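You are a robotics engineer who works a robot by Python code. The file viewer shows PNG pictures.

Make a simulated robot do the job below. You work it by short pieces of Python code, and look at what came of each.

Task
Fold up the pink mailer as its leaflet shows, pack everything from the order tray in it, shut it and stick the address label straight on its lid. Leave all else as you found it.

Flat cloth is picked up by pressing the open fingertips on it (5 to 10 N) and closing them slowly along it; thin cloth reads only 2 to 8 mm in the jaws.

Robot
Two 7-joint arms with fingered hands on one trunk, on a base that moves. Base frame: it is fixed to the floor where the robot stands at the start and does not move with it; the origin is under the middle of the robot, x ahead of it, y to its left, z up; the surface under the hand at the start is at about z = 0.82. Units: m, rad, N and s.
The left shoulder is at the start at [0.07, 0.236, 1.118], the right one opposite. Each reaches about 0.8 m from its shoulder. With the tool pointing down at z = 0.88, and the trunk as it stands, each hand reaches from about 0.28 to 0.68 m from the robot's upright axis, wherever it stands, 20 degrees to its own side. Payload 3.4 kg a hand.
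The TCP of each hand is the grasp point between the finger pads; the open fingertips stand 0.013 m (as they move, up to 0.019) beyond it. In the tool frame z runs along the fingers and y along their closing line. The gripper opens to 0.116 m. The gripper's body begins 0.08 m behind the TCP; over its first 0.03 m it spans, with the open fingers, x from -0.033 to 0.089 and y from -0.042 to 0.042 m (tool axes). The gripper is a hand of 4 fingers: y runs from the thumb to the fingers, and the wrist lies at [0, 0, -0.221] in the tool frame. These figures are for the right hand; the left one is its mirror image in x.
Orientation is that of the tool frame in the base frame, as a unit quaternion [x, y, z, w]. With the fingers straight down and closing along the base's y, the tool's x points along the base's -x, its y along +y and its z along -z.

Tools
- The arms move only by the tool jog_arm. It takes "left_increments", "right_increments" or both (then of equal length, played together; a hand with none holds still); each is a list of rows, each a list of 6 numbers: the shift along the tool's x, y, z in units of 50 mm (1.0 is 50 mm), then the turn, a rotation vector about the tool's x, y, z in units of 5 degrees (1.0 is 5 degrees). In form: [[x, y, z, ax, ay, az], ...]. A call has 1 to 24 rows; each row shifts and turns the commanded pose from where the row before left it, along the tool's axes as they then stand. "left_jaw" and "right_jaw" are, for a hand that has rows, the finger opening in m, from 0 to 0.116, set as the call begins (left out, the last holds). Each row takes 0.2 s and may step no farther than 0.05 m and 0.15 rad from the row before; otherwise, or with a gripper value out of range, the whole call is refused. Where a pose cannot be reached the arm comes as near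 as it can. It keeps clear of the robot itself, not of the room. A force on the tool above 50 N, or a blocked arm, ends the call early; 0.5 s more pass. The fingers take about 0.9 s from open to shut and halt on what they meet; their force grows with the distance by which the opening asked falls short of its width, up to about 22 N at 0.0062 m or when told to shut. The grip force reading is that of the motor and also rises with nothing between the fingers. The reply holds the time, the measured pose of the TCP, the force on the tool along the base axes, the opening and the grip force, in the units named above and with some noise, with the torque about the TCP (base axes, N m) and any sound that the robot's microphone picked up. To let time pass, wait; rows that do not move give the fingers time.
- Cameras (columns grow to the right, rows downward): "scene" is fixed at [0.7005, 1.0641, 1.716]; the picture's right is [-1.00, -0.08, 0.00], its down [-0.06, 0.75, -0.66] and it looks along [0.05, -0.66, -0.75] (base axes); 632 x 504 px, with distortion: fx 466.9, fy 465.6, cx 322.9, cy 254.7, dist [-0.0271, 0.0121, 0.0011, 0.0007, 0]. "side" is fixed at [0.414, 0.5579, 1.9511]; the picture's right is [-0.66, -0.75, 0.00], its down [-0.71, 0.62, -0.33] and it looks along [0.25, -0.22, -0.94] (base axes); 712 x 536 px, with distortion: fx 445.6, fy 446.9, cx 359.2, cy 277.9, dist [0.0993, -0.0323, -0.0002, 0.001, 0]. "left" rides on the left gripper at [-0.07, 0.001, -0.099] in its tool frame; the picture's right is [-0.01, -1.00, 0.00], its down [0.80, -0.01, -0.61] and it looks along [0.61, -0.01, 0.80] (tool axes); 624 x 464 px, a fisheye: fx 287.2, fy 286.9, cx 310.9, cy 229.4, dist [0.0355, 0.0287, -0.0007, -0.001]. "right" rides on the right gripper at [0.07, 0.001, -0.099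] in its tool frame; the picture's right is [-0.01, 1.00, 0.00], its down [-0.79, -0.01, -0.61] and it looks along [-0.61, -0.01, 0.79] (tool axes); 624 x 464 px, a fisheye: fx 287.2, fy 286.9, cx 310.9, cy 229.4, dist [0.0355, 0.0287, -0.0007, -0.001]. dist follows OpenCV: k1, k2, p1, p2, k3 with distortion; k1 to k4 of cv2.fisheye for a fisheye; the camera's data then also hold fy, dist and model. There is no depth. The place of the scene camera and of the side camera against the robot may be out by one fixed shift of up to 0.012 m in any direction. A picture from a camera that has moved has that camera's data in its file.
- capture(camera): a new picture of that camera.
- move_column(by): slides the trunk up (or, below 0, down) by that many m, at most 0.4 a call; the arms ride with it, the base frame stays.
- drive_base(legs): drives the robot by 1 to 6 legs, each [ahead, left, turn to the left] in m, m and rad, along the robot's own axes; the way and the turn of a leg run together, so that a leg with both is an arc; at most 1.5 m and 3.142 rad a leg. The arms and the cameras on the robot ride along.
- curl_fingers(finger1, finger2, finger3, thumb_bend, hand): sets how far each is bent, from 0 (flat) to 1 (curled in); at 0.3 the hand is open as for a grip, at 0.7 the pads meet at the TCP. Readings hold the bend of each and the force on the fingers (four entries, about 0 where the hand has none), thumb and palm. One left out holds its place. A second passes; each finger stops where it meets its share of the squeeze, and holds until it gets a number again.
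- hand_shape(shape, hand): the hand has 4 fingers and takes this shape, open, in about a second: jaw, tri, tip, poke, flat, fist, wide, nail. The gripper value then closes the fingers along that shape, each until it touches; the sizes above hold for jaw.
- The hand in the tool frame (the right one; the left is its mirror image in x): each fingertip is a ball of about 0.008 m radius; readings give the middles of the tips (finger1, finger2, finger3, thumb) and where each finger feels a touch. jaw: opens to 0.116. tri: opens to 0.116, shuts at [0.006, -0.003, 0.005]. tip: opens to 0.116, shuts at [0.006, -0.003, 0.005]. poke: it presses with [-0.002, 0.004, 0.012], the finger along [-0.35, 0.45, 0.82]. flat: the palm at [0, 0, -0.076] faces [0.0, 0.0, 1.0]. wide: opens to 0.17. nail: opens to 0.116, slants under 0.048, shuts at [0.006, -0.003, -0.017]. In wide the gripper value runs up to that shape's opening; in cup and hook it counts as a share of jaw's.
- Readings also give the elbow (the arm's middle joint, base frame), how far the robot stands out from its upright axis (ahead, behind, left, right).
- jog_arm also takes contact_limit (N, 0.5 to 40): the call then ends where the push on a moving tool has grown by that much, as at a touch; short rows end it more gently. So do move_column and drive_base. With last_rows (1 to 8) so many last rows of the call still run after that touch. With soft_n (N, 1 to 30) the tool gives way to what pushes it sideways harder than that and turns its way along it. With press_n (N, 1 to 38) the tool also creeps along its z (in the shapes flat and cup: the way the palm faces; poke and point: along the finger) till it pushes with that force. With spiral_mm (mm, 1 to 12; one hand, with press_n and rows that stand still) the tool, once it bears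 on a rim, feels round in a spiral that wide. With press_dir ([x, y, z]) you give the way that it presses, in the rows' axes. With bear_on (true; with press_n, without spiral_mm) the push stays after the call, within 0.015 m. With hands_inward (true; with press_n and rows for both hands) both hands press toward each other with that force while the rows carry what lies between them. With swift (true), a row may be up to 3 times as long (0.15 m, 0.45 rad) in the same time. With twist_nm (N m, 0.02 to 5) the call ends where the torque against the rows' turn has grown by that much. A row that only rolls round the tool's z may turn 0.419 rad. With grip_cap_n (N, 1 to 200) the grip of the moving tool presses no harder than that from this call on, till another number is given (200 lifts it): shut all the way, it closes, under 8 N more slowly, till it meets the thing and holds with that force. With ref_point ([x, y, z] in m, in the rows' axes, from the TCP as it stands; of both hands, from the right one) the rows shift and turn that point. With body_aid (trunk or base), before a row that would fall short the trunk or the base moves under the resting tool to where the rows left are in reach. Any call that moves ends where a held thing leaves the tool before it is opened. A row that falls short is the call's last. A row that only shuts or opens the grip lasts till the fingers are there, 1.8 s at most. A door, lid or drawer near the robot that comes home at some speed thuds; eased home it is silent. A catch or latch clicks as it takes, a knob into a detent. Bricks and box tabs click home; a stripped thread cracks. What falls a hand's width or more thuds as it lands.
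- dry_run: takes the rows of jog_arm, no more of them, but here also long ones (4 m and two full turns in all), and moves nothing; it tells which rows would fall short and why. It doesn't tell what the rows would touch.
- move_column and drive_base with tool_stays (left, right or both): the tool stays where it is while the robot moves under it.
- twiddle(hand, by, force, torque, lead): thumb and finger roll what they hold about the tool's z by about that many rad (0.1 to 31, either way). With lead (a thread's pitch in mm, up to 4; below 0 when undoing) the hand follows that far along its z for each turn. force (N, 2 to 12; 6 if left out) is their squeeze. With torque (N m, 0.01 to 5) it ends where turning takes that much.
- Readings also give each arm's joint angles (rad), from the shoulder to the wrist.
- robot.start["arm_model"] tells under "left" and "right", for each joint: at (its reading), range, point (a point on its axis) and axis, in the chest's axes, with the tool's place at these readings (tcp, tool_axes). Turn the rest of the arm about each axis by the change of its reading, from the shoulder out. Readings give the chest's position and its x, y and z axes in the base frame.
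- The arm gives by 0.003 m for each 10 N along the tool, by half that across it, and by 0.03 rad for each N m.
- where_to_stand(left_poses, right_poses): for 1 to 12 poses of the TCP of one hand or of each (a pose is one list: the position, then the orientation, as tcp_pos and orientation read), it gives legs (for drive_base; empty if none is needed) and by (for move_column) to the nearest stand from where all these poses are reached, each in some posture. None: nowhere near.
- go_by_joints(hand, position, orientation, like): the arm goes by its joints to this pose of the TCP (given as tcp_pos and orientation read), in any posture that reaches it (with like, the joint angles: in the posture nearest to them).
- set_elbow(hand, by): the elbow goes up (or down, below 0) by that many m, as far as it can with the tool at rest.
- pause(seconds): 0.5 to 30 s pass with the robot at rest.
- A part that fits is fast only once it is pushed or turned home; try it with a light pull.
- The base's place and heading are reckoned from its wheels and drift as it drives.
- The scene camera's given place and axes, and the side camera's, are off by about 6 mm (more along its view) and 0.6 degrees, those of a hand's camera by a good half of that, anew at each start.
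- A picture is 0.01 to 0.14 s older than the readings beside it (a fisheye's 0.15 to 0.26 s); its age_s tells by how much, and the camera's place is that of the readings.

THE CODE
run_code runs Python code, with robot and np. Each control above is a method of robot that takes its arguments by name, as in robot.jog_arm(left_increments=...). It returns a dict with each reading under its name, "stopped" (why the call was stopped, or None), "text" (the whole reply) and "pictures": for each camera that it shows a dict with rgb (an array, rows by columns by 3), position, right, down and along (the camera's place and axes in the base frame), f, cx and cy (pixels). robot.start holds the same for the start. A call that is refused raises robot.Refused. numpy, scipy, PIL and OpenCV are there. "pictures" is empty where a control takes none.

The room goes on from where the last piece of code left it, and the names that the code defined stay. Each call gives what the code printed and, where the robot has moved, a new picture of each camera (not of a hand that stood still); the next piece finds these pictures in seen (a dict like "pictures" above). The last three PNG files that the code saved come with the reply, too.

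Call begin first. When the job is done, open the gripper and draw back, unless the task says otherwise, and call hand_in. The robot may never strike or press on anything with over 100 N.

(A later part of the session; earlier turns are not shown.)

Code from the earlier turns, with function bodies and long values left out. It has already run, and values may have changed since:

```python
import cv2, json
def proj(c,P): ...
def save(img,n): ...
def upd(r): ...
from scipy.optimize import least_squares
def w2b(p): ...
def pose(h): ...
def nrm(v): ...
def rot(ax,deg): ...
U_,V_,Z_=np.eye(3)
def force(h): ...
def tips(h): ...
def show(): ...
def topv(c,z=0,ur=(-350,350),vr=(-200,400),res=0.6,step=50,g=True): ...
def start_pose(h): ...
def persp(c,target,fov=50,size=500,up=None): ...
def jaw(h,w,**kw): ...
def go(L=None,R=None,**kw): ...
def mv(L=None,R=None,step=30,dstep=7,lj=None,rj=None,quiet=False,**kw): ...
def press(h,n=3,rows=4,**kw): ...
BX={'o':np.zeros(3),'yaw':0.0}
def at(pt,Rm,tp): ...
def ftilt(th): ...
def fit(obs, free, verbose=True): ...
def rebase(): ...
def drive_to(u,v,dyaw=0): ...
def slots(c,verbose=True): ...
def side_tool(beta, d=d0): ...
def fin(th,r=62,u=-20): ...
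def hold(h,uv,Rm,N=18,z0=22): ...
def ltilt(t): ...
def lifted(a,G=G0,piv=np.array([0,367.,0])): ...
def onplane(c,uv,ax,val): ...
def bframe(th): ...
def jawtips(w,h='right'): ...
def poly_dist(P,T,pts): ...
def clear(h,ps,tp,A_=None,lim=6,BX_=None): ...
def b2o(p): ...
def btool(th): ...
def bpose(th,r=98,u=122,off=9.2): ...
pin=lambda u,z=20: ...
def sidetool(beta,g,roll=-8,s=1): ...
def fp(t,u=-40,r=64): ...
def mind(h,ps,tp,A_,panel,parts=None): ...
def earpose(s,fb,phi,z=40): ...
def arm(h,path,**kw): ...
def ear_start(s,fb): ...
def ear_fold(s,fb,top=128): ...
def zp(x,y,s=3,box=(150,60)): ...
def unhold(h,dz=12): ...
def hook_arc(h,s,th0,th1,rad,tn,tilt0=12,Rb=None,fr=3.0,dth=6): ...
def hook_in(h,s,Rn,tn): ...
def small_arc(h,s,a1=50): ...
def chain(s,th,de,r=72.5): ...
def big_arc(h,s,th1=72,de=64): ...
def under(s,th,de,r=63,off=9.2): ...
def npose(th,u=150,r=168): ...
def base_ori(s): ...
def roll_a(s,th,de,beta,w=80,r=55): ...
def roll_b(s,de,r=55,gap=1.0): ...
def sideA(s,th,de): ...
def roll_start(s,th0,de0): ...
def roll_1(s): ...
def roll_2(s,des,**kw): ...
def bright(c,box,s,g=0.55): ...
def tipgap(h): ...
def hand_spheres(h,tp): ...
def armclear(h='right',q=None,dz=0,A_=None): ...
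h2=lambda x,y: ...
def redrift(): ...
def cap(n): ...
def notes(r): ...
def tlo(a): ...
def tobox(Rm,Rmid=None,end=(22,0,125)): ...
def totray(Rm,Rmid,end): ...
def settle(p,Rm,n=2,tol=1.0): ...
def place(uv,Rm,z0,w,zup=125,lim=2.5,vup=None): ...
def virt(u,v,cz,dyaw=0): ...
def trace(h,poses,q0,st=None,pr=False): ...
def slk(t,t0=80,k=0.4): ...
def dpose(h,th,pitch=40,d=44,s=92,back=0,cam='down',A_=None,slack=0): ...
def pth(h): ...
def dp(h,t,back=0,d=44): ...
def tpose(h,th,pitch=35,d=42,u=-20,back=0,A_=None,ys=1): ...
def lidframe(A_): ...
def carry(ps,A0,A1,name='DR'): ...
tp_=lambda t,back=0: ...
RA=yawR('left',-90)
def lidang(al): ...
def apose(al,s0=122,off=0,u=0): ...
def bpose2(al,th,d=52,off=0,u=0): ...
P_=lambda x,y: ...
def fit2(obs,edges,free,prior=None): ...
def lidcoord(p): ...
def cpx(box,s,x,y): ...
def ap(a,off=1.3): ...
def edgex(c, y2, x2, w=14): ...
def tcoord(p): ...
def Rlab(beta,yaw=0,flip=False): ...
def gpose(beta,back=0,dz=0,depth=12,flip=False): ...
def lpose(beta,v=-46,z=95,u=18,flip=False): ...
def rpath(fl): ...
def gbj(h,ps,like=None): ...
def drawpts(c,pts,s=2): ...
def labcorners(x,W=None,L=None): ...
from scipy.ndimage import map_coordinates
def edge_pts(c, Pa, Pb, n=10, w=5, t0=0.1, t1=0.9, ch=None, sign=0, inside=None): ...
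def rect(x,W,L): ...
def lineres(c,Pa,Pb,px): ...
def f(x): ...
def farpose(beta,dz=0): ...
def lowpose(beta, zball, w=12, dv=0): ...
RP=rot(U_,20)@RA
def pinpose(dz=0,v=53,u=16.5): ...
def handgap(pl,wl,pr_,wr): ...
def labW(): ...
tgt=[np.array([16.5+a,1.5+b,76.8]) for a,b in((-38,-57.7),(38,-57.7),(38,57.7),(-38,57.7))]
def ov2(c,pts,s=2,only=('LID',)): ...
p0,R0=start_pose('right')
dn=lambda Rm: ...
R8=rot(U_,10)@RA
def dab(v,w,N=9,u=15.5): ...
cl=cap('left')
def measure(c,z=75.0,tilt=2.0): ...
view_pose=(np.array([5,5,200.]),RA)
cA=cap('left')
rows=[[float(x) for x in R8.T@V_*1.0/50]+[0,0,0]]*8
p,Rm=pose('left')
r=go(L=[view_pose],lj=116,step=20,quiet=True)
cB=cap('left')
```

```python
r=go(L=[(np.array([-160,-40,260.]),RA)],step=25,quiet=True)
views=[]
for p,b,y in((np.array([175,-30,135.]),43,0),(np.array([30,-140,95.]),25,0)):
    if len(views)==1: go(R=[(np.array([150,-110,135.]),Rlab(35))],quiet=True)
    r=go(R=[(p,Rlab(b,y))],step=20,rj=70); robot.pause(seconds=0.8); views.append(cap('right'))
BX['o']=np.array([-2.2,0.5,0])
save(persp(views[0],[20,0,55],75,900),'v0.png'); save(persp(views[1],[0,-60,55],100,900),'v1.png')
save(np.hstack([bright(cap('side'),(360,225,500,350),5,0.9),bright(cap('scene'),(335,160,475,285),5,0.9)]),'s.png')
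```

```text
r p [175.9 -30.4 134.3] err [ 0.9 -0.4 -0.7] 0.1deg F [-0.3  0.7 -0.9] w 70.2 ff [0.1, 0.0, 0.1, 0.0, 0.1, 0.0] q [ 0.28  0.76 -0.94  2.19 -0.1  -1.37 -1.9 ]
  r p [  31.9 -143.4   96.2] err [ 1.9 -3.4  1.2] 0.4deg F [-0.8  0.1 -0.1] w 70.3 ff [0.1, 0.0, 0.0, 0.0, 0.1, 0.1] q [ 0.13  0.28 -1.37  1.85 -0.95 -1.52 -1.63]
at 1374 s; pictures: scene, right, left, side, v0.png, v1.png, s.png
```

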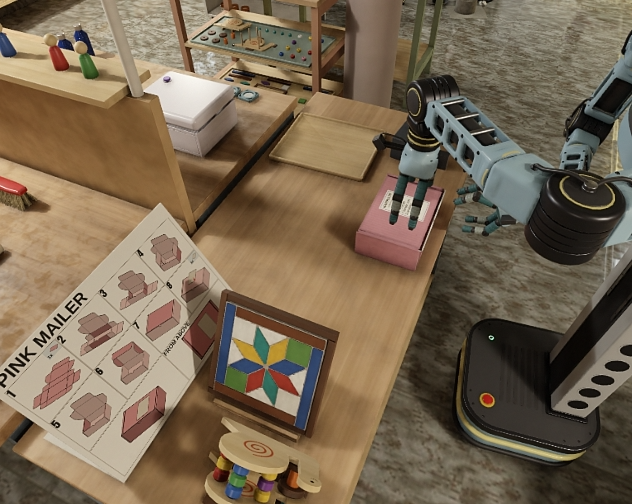

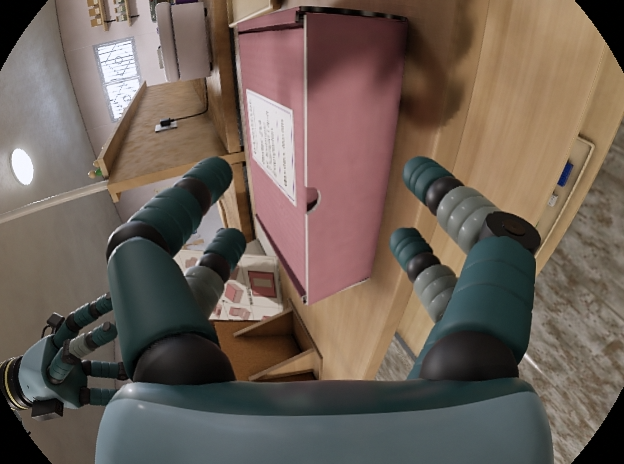

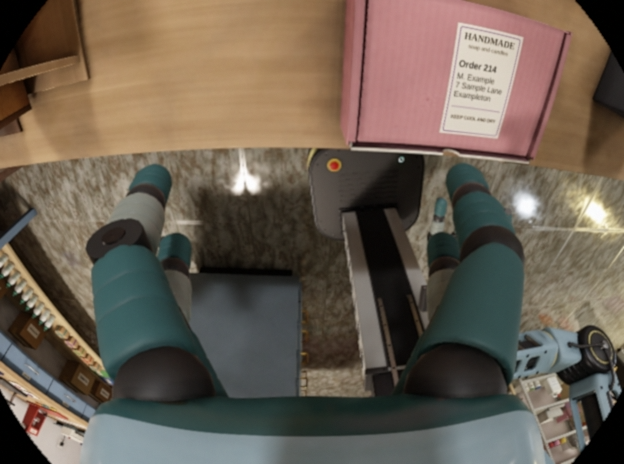

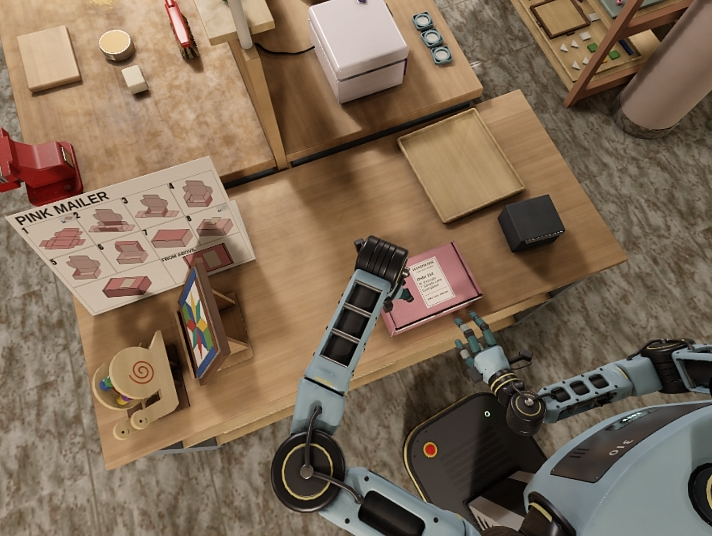

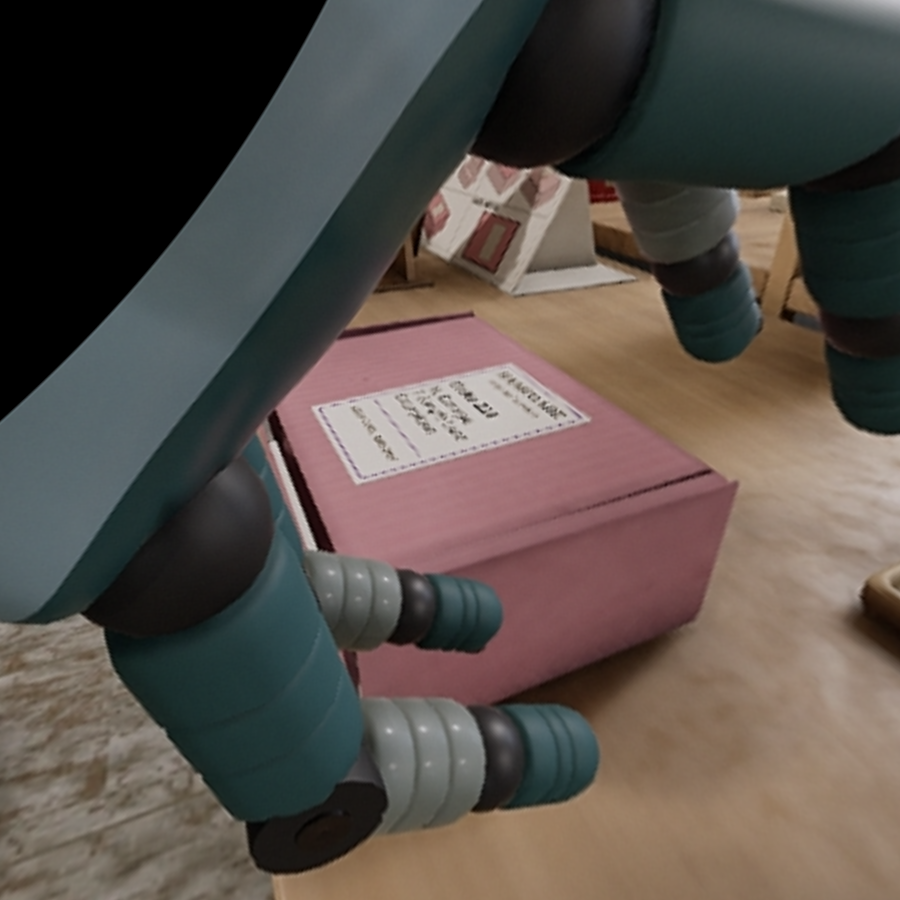

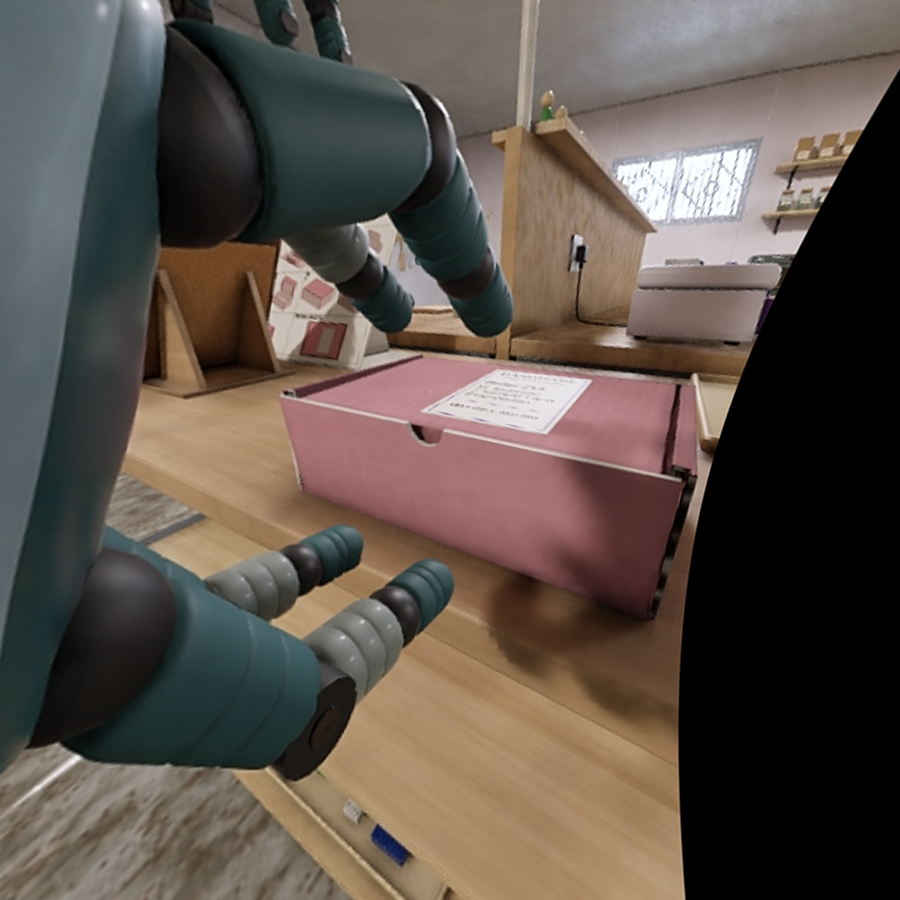

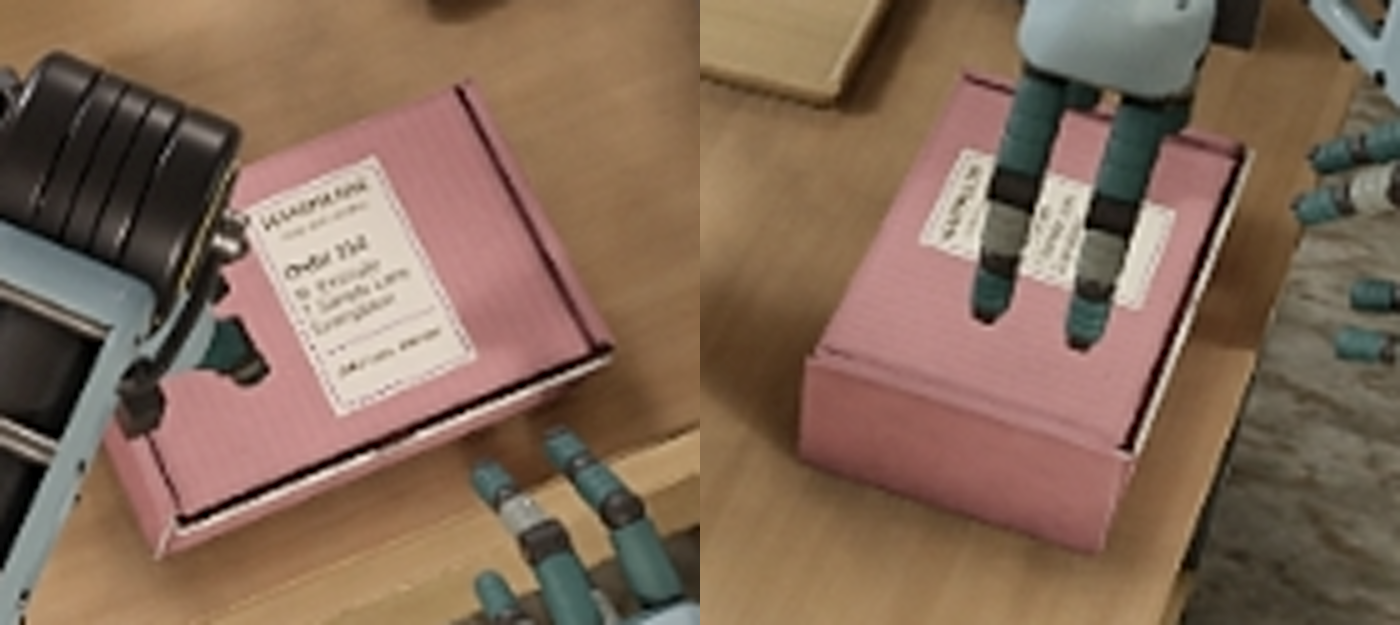

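```python
def pushp(v): return at(np.array([-2.,v,58]),Rlab(25),[0,0,5])
print(clear('right',pushp(-92),jawtips(0),lim=12), [round(min((ps[0]+ps[1]@s[1])[2]-s[2] for s in hand_spheres('right',jawtips(0))),1) for ps in(pushp(-60),)])
r=jaw('right',0,grip_cap_n=200)
r=go(R=[pushp(-115),pushp(-98)],step=12)
r=go(R=[pushp(-58)],step=2.5,contact_limit=8)
r=go(R=[pushp(-85),(pushp(-100)[0]+[20,0,45],Rlab(25))],step=12,rj=70)
robot.pause(seconds=0.8); cr=cap('right')
r=go(L=[(np.array([0,30,220.]),RA)],step=25,quiet=True); robot.pause(seconds=0.8); cl=cap('left')
save(persp(cr,[0,-20,55],100,900),'v1.png'); save(topv(cl,75.5,(-150,150),(-80,140),0.3,50,False),'top.png')
```

```text
{'f1tip-F': 8, 'f2tip-F': 8, 'f3tip-F': 0, 'f3dist-F': 5, 'thtip-F': 0, 'thdist-F': 5, 'f3tip-LID': 8, 'f3dist-LID': 10, 'thtip-LID': 8, 'thdist-LID': 10, 'f1tip-T': 11, 'f2tip-T': 11, 'f3tip-T': 4, 'f3dist-T': 10, 'thtip-T': 4, 'thdist-T': 10} [np.float64(30.5)]
  r p [  -1.4 -102.1   61.3] err [0.6 0.4 1.2] 0.5deg F [-1.4 -0.3 -1. ] w 0.0 ff [0.1, 0.0, 0.0, 0.1, 0.0, 0.1] q [ 0.2   0.13 -1.33  1.56 -0.92 -1.41 -1.54]
  r p [ -3.  -63.2  58. ] err [-1.  -0.7 -2.1] 0.1deg F [ 0.1 -1.8 -1.2] w 0.0 ff [0.0, 0.0, 0.1, 0.0, 0.0, 0.0] q [ 0.27  0.12 -1.28  1.48 -0.86 -1.33 -1.55]
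  r p [  20.4 -101.7  107.4] err [2.4 2.8 2.3] 0.6deg F [ 0.1  0.  -0.1] w 69.8 ff [0.1, 0.0, 0.0, 0.0, 0.0, 0.0] q [ 0.2   0.23 -1.29  1.8  -0.87 -1.47 -1.69]
at 1389 s; pictures: scene, right, left, side, v1.png, top.png
```

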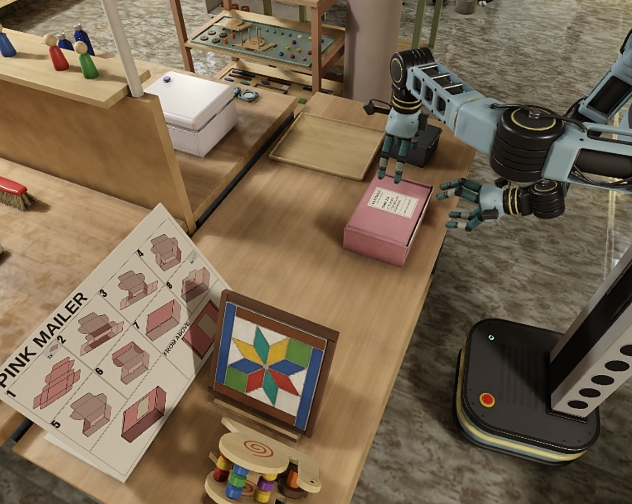

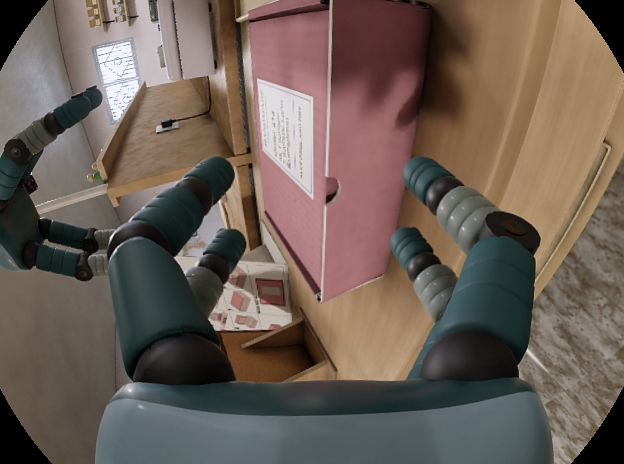

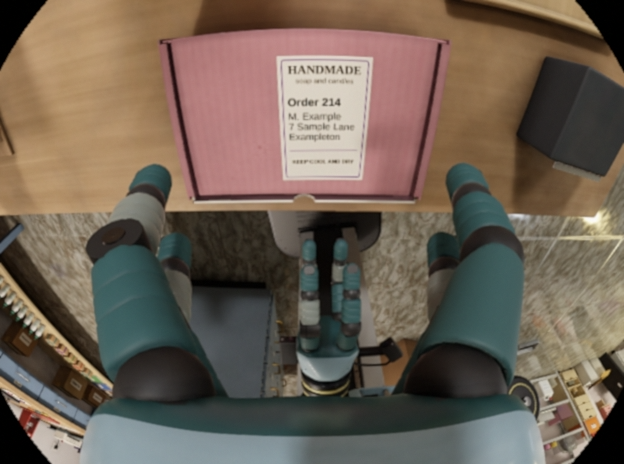

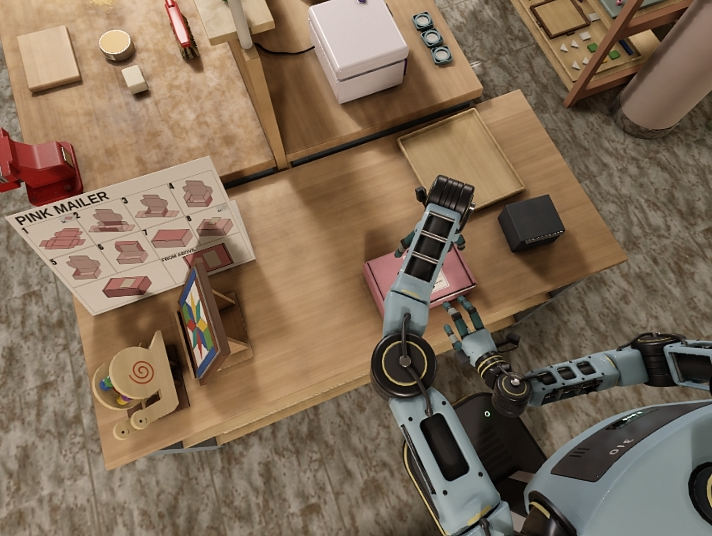

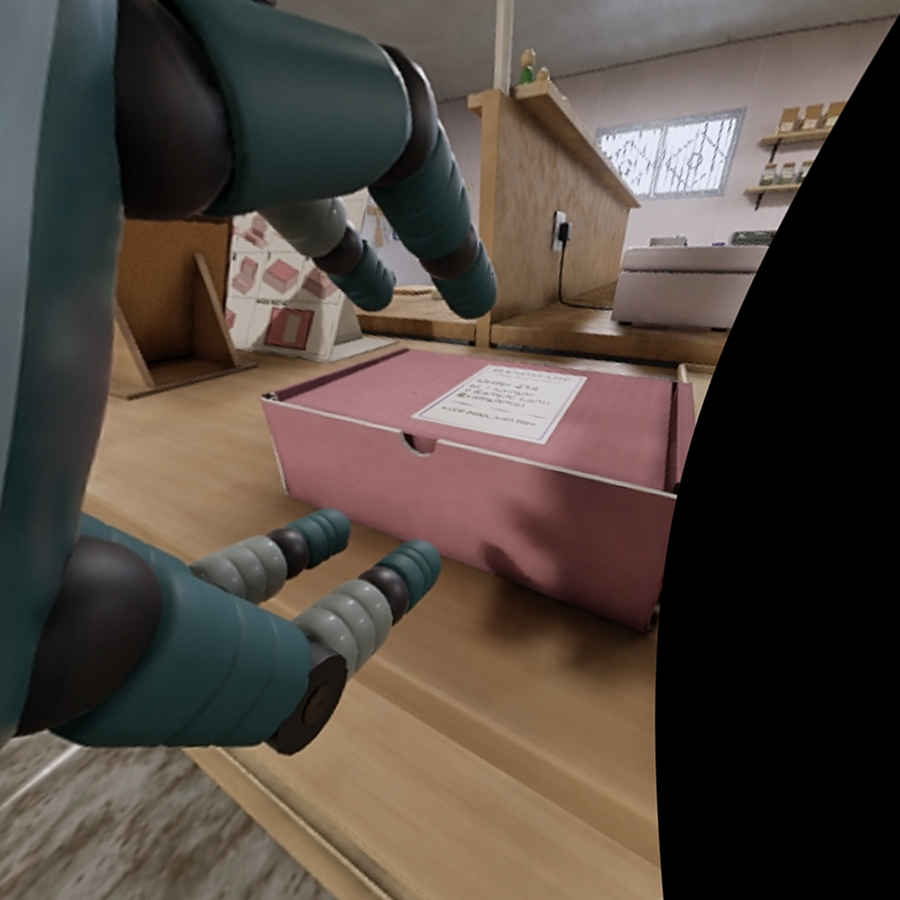

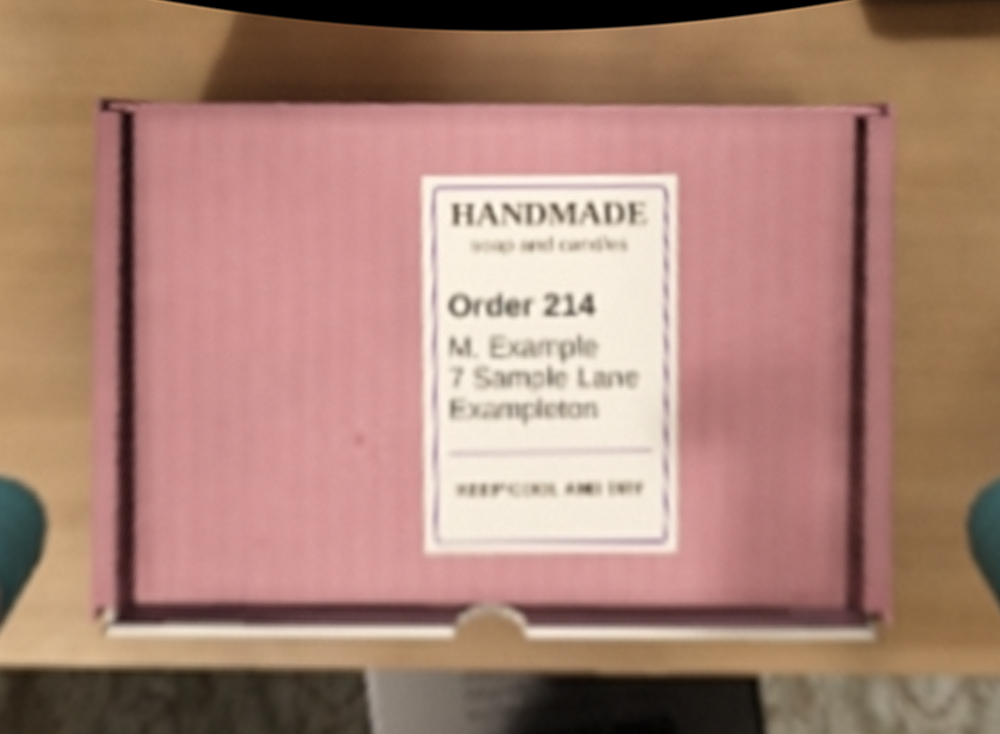

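```python
r=go(L=[(np.array([-60,-60,300.]),RA)],R=[(np.array([60,-110,170.]),Rlab(25))],step=25,lj=116,rj=116)
r=upd(robot.drive_base(legs=[[-0.22,0,0]])); print(notes(r),r['stopped'])
r=upd(robot.pause(seconds=10)); show()
now={n:cap(n) for n in('scene','side')}
st0=robot.start['pictures'] if 'pictures' in robot.start else robot.start
for n in('scene','side'):
    a,b=st0[n]['rgb'],now[n]['rgb']; save(cv2.resize(np.hstack([a,b]),None,fx=1.3,fy=1.3,interpolation=cv2.INTER_CUBIC),n+'.png')
ds=[np.clip(np.abs(cv2.GaussianBlur(st0[n]['rgb'],(0,0),1).astype(int)-cv2.GaussianBlur(now[n]['rgb'],(0,0),1).astype(int))*4,0,255).astype(np.uint8)[:504] for n in('scene','side')]
save(np.hstack(ds),'diff.png')
```

```text
l p [-61.9 -60.6 300.1] err [-1.9 -0.6  0.1] 0.4deg F [ 0.   0.  -0.8] w 115.8 ff [0.1, 0.1, 0.1, 0.1, 0.1, 0.0] q [ 1.65  0.49 -1.53  1.67 -1.5   1.64 -0.52]
  r p [  57.5 -111.3  167.1] err [-2.5 -1.3 -2.9] 0.4deg F [ 0.3 -0.1 -0.1] w 115.9 ff [0.1, 0.0, 0.1, 0.1, 0.1, 0.1] q [ 0.19  0.37 -1.27  2.11 -0.84 -1.57 -1.82]
[] None
t 1403.8 stopped None chestz 1.2994
  l p [ -31.9 -276.8  300.2] z [-0.  0. -1.] y [-1.  0.  0.] F [0.  0.  0.5] w 115.8 jaw ff [0.1, 0.0, 0.0, 0.0, 0.0, 0.0] q [ 1.65  0.49 -1.53  1.67 -1.5   1.64 -0.52]
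  r p [  87.3 -327.5  168.9] z [-0.    0.91 -0.42] y [ 0.   -0.42 -0.91] F [-0.4 -0.   0.8] w 115.9 jaw ff [0.1, 0.1, 0.0, 0.0, 0.0, 0.1] q [ 0.19  0.37 -1.27  2.11 -0.84 -1.57 -1.82]
at 1404 s; pictures: scene, right, left, side, scene.png, side.png, diff.png
```

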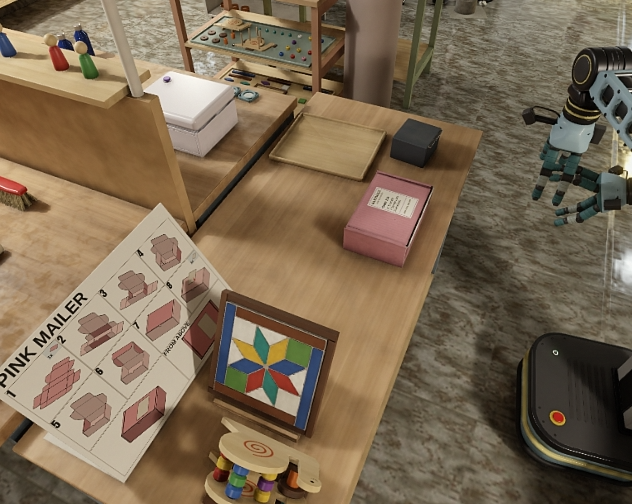

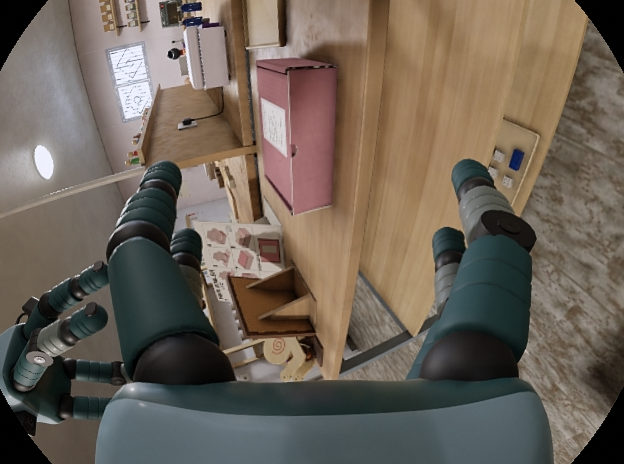

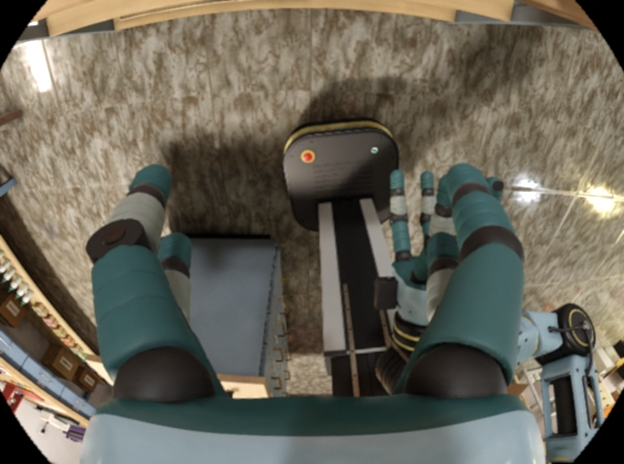

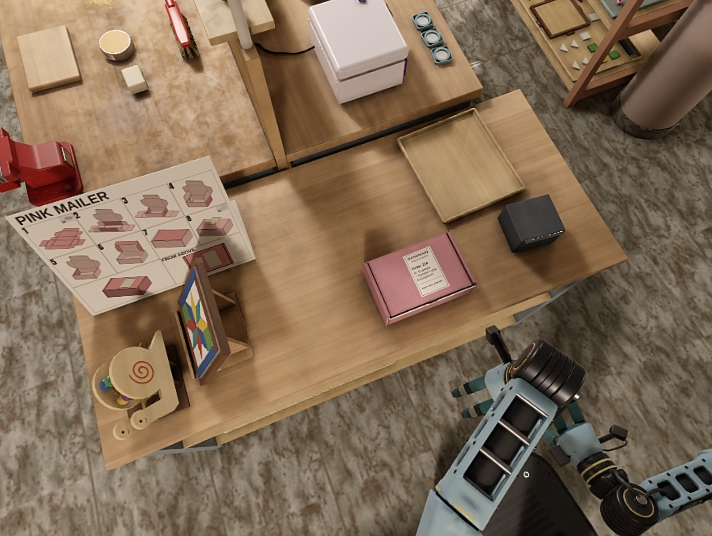

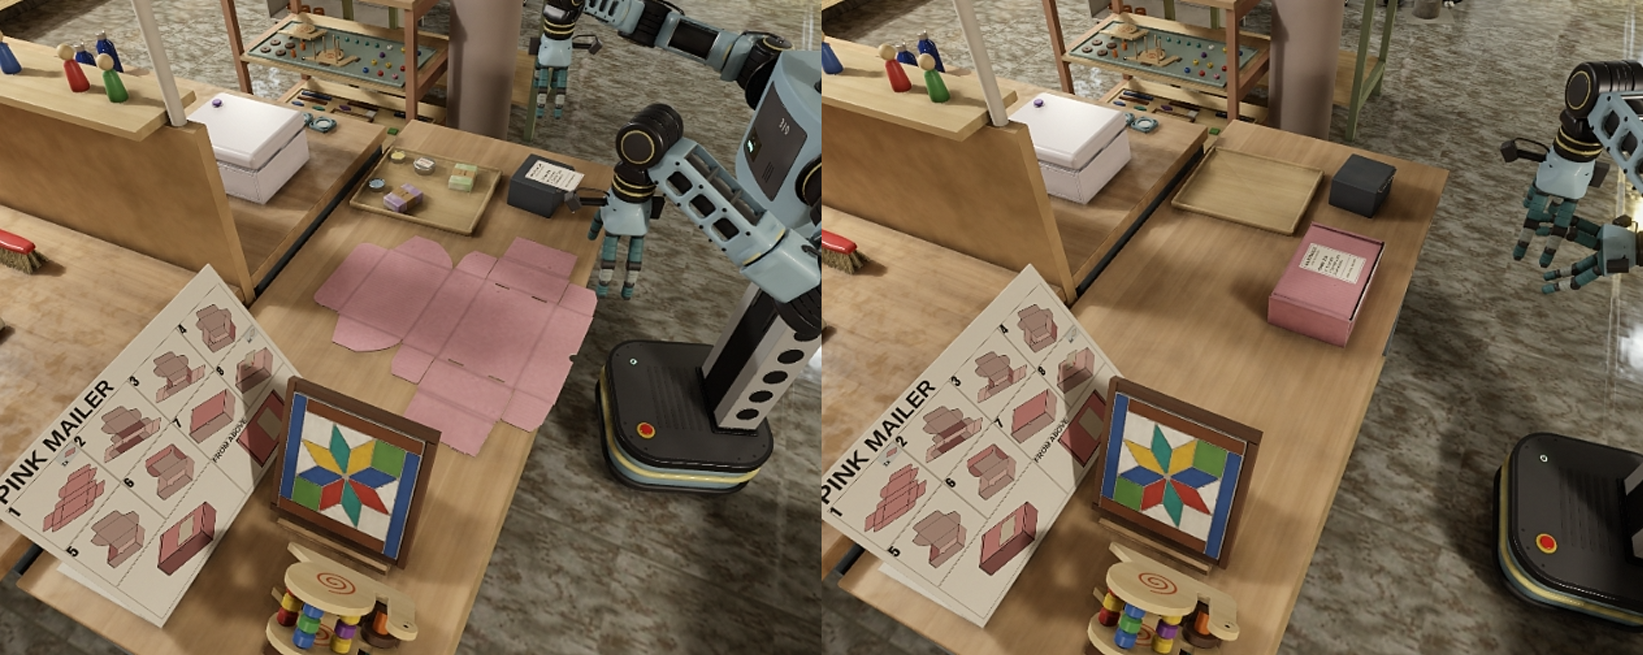

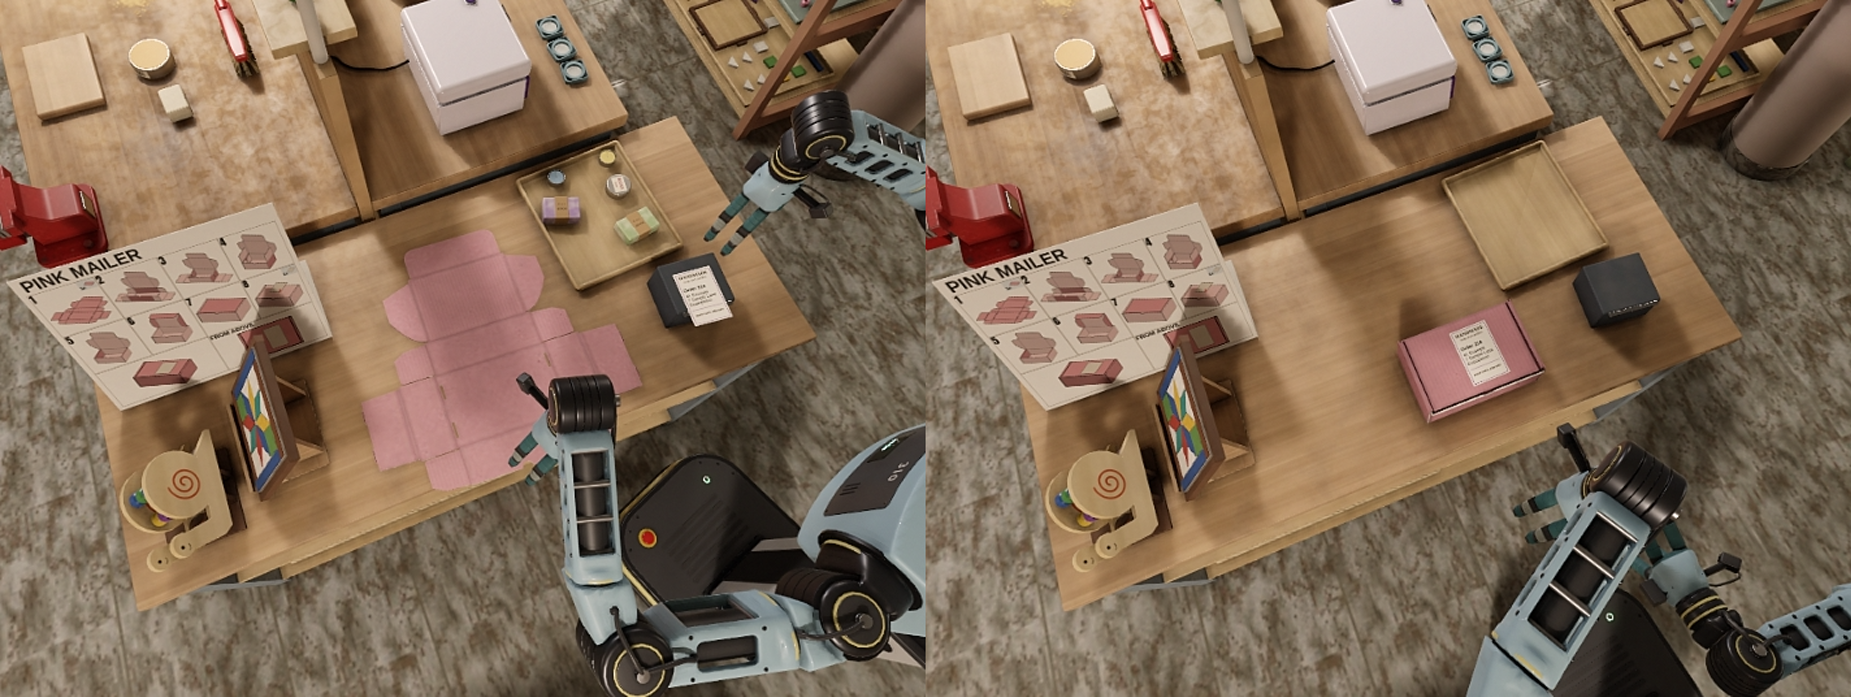

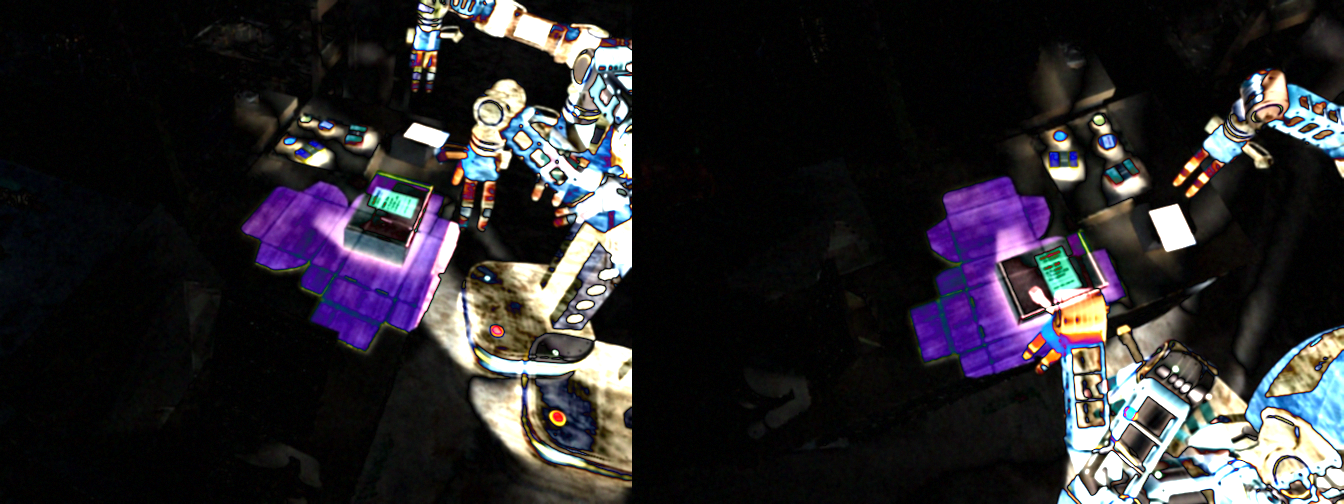

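Request:
hand_in()

```text
Handed in.
```

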